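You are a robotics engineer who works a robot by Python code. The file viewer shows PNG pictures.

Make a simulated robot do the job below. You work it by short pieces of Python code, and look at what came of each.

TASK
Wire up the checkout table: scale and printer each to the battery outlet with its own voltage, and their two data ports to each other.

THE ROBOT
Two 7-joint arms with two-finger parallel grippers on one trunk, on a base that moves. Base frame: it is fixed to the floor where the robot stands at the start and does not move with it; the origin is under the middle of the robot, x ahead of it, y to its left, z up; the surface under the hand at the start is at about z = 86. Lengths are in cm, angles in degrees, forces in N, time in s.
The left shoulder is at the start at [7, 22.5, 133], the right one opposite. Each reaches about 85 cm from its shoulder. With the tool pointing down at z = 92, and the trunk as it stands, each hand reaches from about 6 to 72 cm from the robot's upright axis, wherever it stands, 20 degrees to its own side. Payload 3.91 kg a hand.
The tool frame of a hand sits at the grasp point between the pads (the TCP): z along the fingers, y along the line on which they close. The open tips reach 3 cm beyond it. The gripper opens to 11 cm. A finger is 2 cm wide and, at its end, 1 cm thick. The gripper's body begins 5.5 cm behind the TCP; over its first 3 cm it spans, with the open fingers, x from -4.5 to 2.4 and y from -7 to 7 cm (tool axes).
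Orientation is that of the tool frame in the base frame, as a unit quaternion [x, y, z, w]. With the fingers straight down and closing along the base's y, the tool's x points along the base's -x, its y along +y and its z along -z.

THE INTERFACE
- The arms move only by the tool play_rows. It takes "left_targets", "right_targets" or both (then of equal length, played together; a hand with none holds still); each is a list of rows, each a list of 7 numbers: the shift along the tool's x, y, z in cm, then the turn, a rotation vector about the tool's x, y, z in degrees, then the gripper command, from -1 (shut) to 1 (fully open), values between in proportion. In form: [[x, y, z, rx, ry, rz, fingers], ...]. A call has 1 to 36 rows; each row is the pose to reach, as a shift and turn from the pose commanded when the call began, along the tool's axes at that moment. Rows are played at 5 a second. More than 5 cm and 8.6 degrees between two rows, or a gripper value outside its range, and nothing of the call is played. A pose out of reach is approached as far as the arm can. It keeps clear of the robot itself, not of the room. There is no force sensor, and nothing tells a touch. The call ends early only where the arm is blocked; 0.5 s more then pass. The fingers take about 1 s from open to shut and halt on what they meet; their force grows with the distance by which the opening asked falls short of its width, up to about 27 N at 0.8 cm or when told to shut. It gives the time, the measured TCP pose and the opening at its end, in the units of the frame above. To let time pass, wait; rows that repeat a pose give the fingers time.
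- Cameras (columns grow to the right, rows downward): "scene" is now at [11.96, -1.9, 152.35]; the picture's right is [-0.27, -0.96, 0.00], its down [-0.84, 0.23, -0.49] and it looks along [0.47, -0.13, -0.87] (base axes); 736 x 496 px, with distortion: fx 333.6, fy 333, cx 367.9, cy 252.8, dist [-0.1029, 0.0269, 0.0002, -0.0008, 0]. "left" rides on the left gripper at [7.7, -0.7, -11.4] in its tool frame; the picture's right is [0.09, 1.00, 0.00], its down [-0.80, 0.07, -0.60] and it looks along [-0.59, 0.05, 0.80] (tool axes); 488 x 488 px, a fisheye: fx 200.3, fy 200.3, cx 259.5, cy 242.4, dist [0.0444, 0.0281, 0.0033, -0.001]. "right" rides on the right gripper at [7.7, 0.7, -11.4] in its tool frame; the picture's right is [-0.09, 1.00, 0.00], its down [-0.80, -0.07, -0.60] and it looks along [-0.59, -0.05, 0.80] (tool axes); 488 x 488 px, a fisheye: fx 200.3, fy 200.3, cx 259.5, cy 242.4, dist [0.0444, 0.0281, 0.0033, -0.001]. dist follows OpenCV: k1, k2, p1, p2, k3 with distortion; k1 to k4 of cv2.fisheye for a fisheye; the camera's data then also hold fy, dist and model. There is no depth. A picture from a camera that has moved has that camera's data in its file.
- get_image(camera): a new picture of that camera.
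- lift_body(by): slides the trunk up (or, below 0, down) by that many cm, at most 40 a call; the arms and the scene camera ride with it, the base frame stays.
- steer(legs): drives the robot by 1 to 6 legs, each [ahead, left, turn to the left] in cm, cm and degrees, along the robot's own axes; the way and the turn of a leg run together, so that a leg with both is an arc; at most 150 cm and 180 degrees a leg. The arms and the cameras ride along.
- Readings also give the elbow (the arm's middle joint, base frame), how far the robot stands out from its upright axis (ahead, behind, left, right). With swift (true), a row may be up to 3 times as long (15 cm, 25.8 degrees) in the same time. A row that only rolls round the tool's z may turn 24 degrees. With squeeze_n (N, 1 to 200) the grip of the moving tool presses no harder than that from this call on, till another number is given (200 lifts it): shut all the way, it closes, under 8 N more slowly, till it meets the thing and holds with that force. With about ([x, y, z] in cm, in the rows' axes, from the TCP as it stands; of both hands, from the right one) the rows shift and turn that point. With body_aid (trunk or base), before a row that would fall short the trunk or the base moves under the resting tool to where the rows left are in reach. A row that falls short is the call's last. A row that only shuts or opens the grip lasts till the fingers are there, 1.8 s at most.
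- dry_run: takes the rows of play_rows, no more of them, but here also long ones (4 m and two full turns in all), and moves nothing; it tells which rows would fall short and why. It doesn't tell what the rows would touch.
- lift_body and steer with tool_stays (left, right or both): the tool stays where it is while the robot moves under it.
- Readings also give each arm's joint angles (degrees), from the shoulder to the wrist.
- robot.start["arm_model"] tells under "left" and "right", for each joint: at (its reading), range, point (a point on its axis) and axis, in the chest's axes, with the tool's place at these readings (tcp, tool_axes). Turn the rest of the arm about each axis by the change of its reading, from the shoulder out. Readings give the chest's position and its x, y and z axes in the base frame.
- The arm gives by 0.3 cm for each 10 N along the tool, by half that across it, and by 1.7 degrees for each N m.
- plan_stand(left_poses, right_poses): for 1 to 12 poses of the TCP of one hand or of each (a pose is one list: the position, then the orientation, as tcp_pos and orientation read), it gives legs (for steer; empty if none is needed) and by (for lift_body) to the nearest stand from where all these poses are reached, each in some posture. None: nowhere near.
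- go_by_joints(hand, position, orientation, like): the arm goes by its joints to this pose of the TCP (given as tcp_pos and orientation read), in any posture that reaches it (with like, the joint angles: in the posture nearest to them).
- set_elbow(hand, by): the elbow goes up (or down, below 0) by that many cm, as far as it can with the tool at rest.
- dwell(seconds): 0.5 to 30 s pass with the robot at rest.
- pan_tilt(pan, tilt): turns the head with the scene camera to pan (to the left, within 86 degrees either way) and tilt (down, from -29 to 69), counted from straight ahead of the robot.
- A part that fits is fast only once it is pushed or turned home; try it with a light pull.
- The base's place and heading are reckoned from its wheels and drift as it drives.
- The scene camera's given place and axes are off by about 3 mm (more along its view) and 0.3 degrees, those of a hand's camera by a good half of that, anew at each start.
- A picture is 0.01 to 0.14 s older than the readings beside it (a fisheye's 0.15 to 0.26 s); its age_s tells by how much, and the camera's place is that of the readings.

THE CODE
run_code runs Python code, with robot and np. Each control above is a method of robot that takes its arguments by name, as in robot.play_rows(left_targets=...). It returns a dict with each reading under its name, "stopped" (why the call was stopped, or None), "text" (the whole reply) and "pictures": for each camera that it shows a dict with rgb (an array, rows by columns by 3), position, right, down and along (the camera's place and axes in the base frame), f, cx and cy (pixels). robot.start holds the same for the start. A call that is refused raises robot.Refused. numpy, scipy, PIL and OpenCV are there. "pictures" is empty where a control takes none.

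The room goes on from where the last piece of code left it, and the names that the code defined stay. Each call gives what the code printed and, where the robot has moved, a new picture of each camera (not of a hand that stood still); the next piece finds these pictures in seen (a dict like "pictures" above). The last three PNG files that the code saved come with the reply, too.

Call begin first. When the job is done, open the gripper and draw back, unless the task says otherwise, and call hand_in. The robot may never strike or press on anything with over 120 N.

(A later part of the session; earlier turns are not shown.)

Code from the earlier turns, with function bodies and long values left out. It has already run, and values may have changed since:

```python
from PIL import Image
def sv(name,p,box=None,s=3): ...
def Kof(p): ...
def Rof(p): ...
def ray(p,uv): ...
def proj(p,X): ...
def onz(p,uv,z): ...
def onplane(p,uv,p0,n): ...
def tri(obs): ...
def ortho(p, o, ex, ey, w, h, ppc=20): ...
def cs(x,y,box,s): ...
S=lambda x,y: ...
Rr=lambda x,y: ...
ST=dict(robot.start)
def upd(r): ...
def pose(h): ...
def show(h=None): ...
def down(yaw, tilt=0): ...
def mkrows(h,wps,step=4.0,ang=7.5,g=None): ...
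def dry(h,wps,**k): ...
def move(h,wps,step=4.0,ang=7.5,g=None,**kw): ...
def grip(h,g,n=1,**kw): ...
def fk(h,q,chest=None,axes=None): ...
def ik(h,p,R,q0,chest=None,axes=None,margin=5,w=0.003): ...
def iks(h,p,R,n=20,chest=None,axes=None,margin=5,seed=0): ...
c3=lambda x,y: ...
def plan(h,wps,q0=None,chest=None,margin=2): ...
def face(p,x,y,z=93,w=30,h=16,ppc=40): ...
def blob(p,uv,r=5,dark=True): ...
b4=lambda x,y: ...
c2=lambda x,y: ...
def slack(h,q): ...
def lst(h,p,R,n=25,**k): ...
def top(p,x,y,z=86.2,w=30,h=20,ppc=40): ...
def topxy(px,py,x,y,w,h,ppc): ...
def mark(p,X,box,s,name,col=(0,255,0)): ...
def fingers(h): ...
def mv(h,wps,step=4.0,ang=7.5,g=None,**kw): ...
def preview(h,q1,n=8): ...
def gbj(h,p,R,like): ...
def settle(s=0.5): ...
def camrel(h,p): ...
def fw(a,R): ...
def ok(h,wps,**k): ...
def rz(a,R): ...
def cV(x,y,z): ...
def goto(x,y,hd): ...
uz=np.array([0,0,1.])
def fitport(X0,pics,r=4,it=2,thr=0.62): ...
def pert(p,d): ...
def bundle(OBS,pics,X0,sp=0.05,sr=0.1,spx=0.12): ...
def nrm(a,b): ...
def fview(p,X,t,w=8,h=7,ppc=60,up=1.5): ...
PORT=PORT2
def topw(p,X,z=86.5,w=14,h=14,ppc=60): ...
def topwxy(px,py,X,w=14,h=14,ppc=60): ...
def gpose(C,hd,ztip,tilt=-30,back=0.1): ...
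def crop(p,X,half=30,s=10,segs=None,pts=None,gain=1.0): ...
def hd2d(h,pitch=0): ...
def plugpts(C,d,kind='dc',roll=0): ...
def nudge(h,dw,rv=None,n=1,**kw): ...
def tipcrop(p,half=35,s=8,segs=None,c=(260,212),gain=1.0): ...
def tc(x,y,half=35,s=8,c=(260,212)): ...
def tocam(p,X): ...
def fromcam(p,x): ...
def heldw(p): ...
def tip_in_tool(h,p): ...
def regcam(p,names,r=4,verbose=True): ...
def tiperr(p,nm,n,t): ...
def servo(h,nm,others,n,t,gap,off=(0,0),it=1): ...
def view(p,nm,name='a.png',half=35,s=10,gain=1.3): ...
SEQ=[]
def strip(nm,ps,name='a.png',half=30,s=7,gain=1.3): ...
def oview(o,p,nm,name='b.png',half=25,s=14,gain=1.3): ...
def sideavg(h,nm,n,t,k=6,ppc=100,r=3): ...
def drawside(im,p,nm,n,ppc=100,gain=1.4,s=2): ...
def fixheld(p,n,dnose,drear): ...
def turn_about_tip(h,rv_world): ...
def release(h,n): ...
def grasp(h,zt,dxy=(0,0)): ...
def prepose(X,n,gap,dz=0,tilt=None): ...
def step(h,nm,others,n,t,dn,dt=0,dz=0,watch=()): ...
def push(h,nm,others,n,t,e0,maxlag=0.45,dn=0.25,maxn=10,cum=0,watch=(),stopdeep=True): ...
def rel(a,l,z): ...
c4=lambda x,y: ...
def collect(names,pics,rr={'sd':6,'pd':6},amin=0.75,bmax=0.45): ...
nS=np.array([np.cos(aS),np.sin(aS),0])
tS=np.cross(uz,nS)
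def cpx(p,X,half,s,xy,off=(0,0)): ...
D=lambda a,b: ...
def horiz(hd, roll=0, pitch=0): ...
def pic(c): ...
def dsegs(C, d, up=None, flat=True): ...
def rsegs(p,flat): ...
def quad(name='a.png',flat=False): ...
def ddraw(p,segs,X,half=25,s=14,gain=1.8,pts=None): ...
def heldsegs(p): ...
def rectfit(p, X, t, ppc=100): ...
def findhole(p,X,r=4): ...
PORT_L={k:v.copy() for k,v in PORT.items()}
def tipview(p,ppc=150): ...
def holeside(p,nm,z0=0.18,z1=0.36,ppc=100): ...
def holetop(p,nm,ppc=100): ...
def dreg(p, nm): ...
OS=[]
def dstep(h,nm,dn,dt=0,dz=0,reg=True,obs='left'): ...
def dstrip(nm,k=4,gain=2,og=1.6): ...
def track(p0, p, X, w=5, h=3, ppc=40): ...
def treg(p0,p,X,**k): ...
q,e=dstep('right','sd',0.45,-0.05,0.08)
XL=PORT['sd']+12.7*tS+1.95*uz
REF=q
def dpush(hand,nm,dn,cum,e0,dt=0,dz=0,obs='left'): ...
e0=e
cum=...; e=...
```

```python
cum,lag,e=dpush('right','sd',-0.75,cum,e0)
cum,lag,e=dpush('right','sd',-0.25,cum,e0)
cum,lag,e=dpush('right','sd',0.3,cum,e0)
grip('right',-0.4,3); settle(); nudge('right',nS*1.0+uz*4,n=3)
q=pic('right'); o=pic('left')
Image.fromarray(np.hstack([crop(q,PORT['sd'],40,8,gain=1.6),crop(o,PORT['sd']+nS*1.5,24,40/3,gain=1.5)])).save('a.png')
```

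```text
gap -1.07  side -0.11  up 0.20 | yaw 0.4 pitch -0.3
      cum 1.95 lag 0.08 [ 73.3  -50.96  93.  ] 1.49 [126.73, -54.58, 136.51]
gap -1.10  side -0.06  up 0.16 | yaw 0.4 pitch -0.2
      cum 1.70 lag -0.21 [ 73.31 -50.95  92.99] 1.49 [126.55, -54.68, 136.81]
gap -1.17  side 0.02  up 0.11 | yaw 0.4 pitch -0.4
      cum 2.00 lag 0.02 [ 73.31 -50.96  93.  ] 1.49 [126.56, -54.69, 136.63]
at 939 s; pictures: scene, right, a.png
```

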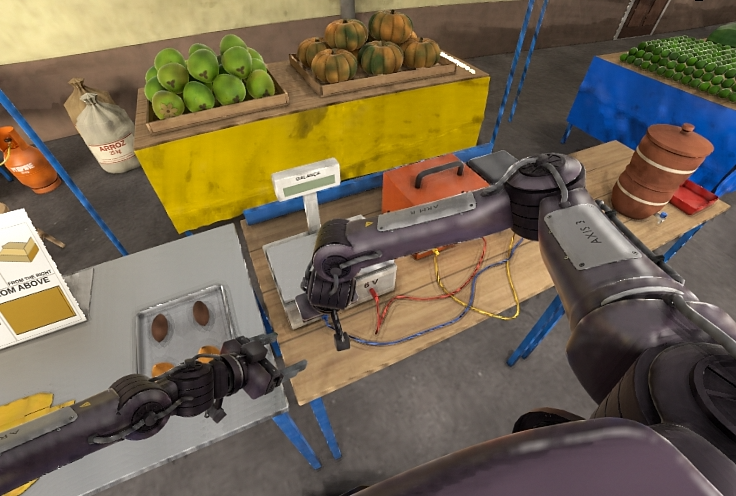

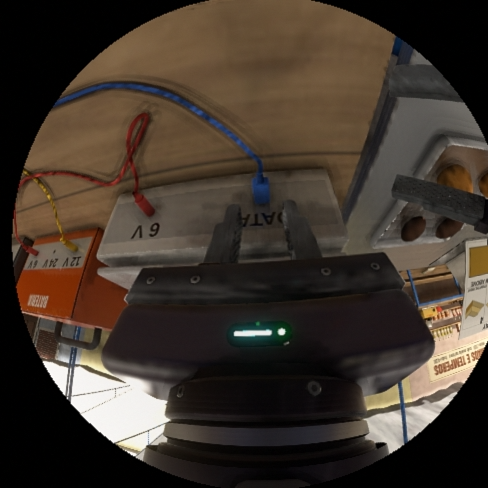

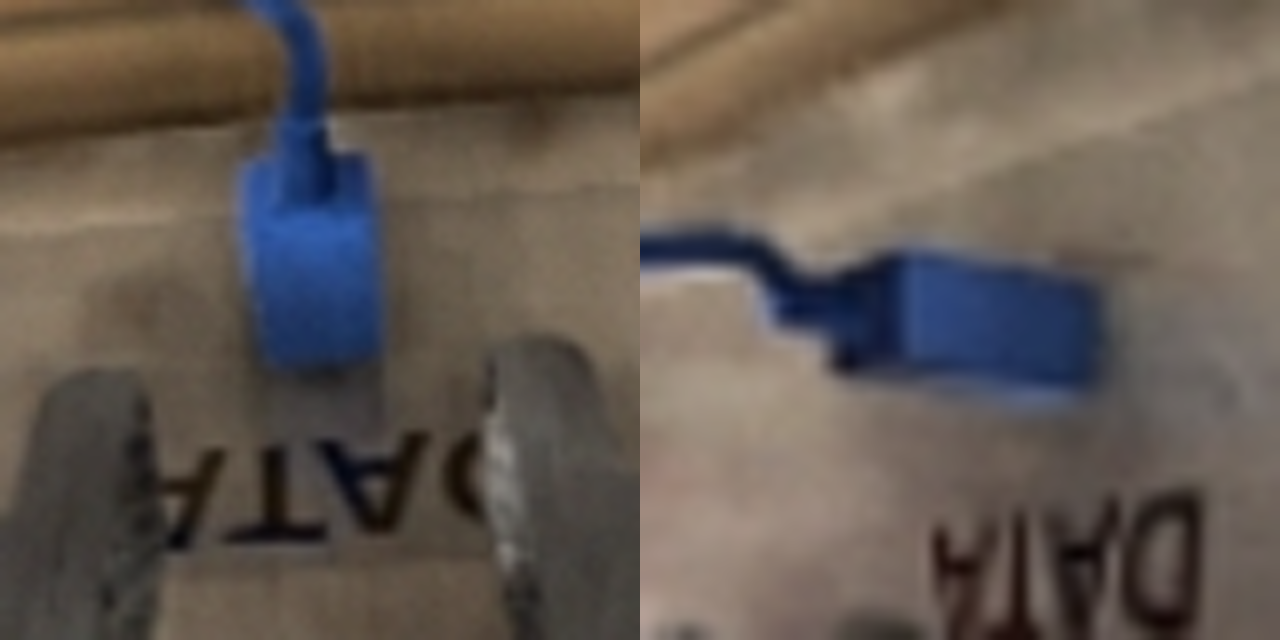

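```python
mv('left',[((84,-66,104),None),((92,-76,116),down(-70,-40))],step=3.5)
mv('right',[((79,-49,104),None),((86,-40,114),down(50,-25)),((88,-30,116),down(70,-25))],step=3.5); settle()
goto(126,-6,-171.7); settle()
upd(robot.pan_tilt(pan=5,tilt=50)); show('left'); show('right')
p=pic('scene'); sv('s.png',p,(130,170,560,400),3)
```

```text
left [ 90.69 -27.64 115.98] x [ 0.26 -0.72 -0.64] z [-0.23  0.6  -0.77] w 8.22 q [99.4, 83.1, -99.8, 134.0, -52.2, 17.4, 68.3] elb [121.06, -59.67, 137.02]
base [125.52, -6.7, -171.4] chest [125.26, -6.26, 136.67] out [43.4, 26.5, 58.8, 59.1] t 950.8
right [ 86.23  18.08 115.88] x [ 0.3   0.85 -0.43] z [-0.14 -0.4  -0.9 ] w 3.3 q [102.9, 100.0, -93.3, 133.7, -75.3, 16.1, 65.8] elb [114.1, 44.68, 135.75]
base [125.52, -6.7, -171.4] chest [125.26, -6.26, 136.67] out [43.4, 26.5, 58.8, 59.1] t 950.8
at 951 s; pictures: scene, right, left, s.png
```

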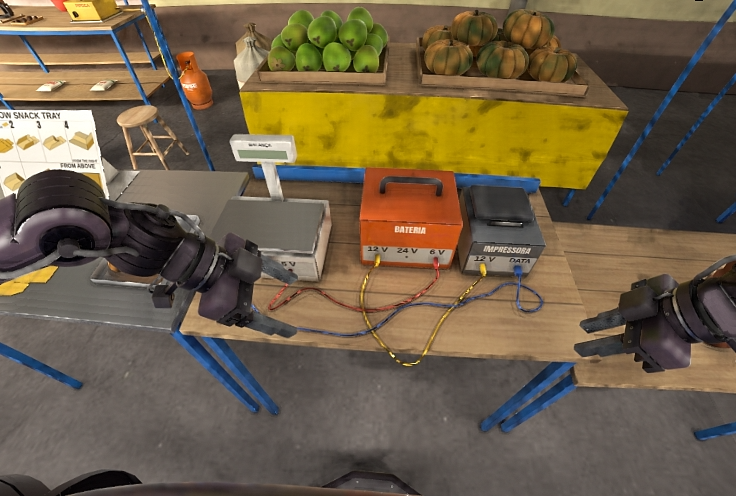

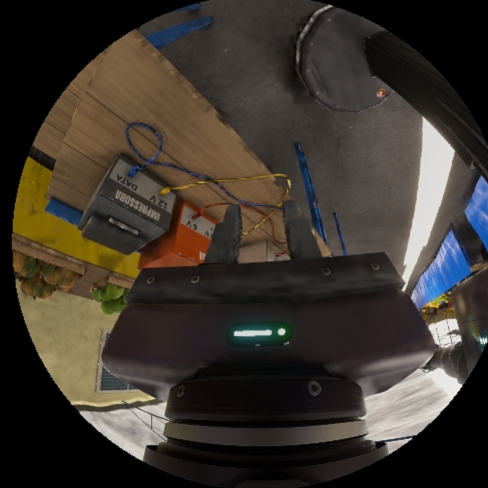

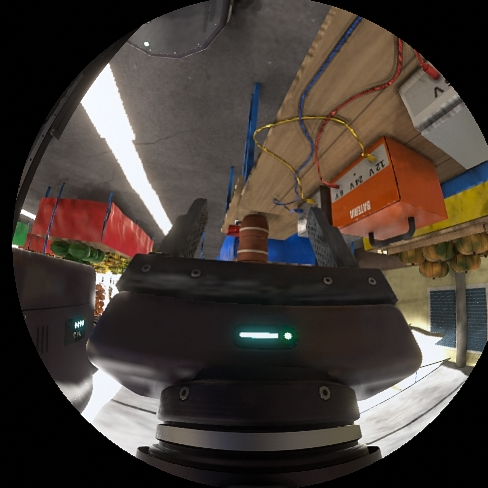

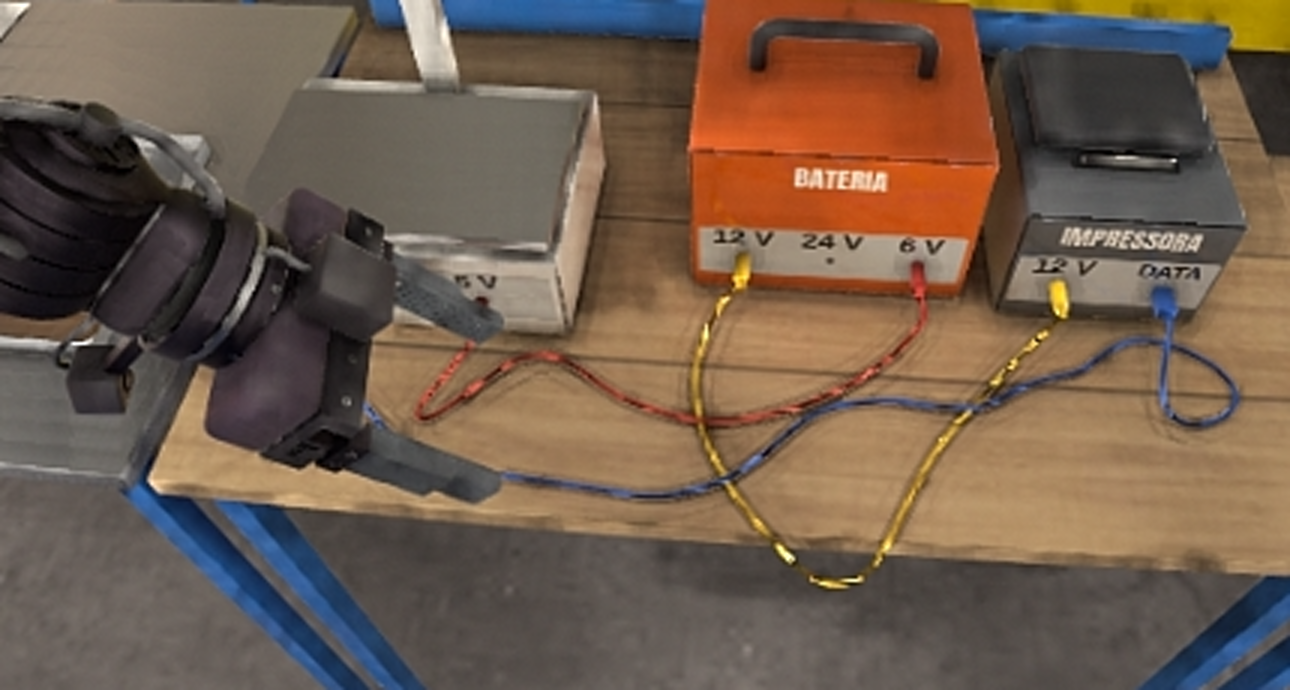

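```python
mv('right',[((68,8,100),down(85,-30))],step=3.5); settle(); q=pic('right')
mv('right',[((80,16,112),None),((92,24,120),down(70,-20))],step=3.5)
mv('left',[((70,-12,100),down(-75,-30))],step=3.5); settle(); o=pic('left')
mv('left',[((82,-22,112),None),((100,-42,122),down(-60,-20))],step=3.5); settle()
P=PORT_L
Image.fromarray(np.vstack([np.hstack([crop(q,P['pd']+nS,28,10,gain=1.5),crop(q,P['pd']-8.95*tS+nS,28,10,gain=1.5)]),np.hstack([crop(o,P['b6']+nS,28,10,gain=1.4),crop(o,P['b24']-7.5*tS+nS,28,10,gain=1.4)])])).save('a.png')
grip('left',1,2); grip('right',1,2); upd(robot.dwell(seconds=2)); show('left'); show('right')
p=pic('scene'); sv('s.png',p,(130,140,590,400),3)
```

```text
left [100.25 -41.94 122.03] x [ 0.47 -0.81 -0.35] z [-0.17  0.3  -0.94] w 11.02 q [71.8, 105.0, -49.4, 137.9, -83.4, 31.1, 62.1] elb [132.2, -57.79, 140.26]
base [125.52, -6.7, -171.4] chest [125.44, -6.29, 136.96] out [37.6, 26.5, 59.2, 57.9] t 971.7
right [ 92.13  24.11 120.14] x [ 0.32  0.88 -0.34] z [-0.11 -0.32 -0.94] w 10.97 q [85.3, 113.4, -65.6, 138.2, -84.8, 27.6, 58.7] elb [120.96, 44.55, 138.72]
base [125.52, -6.7, -171.4] chest [125.44, -6.29, 136.96] out [37.6, 26.5, 59.2, 57.9] t 971.7
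at 972 s; pictures: scene, right, left, a.png, s.png
```

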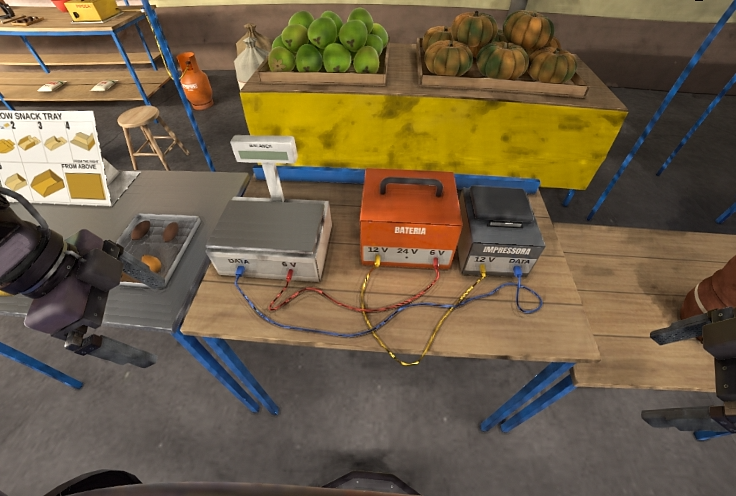

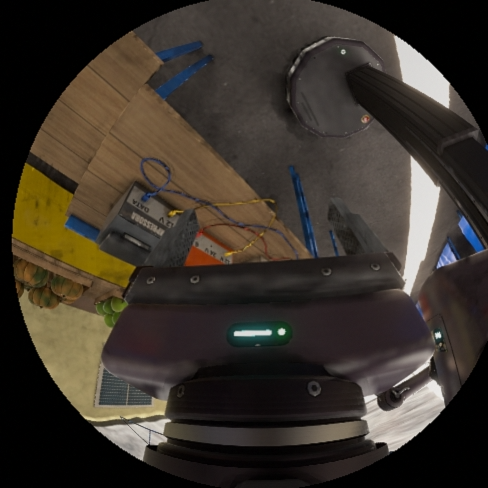

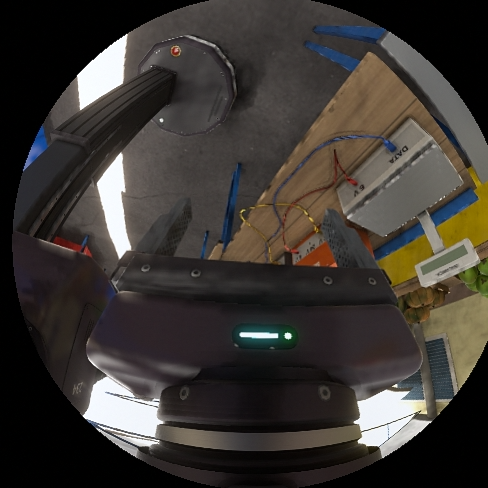

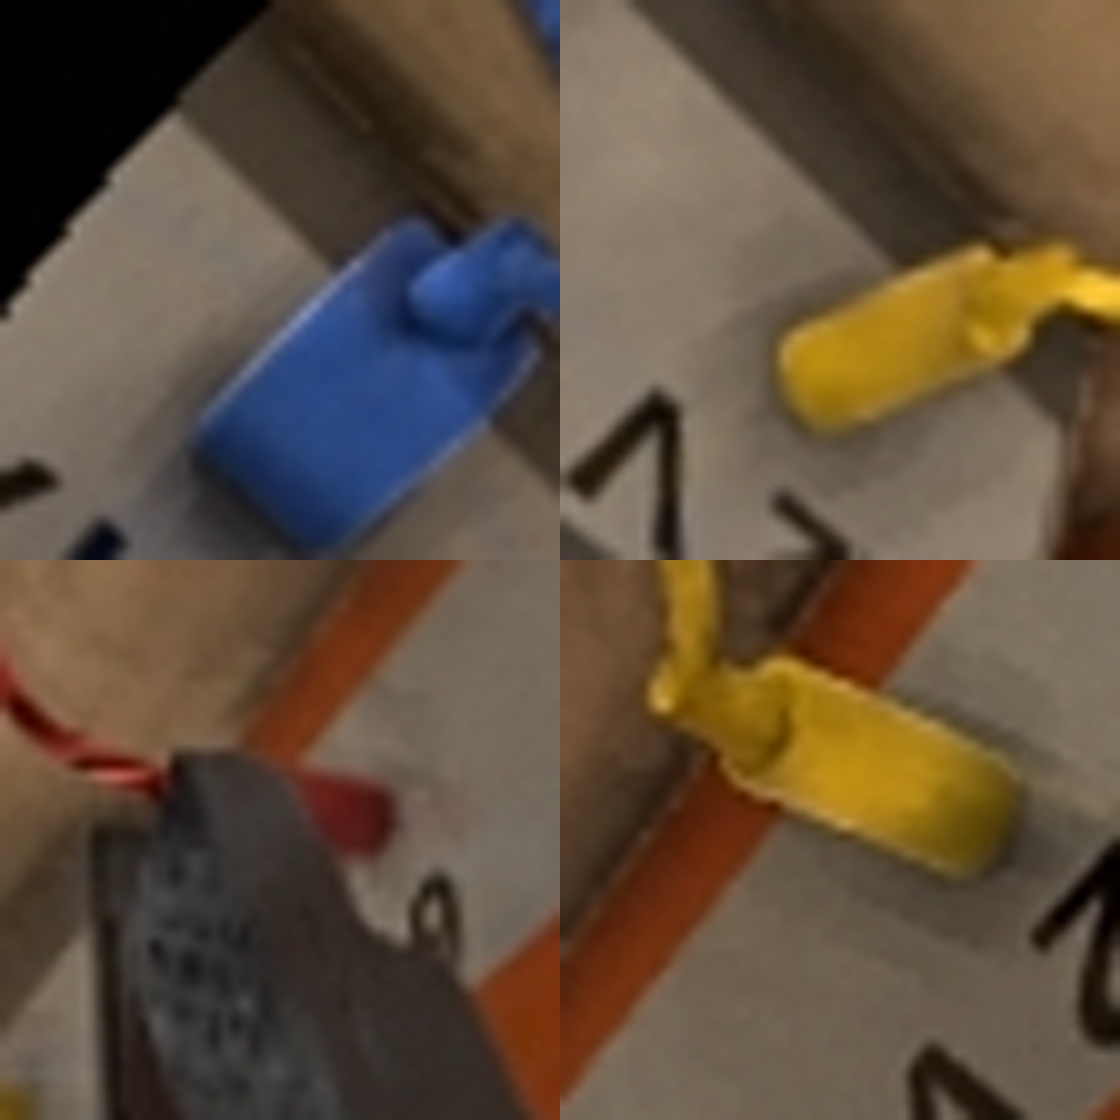

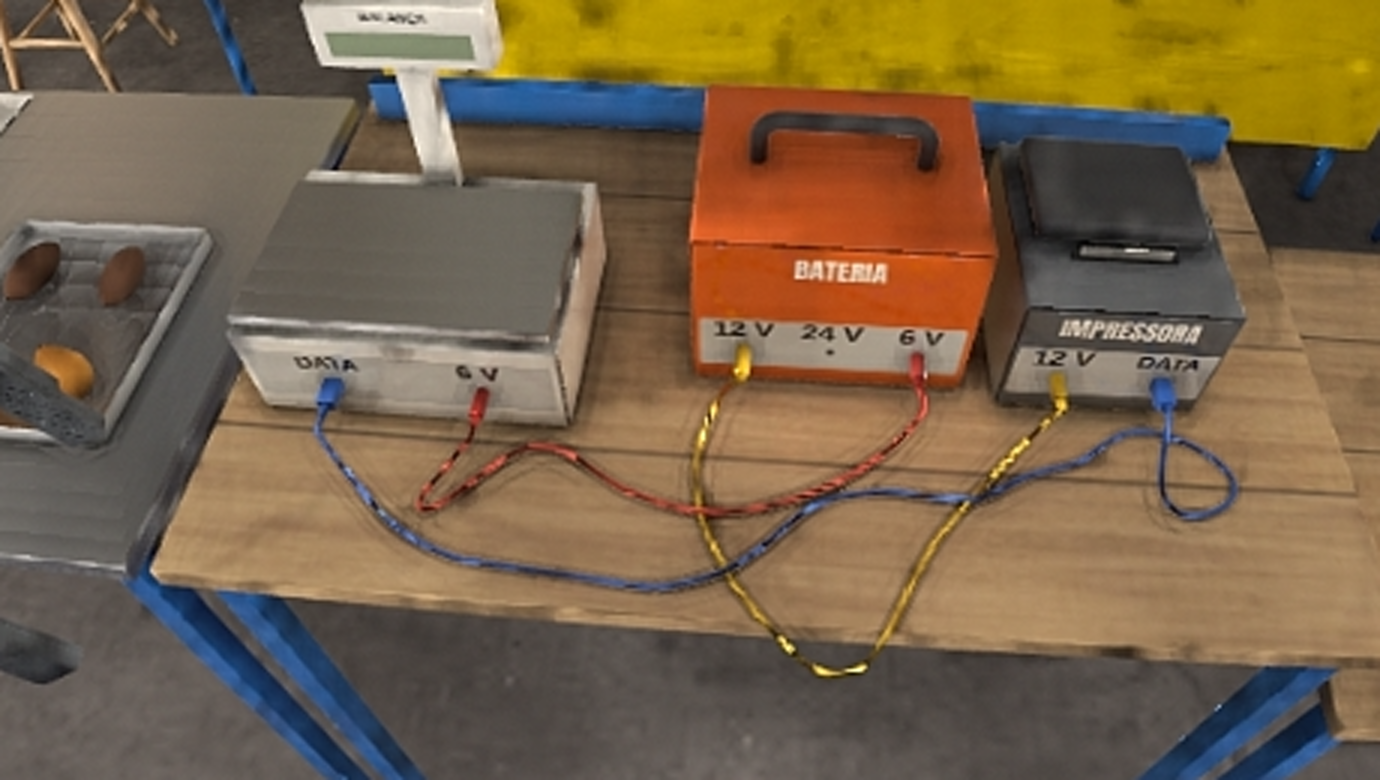

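Request:
hand_in()

```text
Handed in.
```

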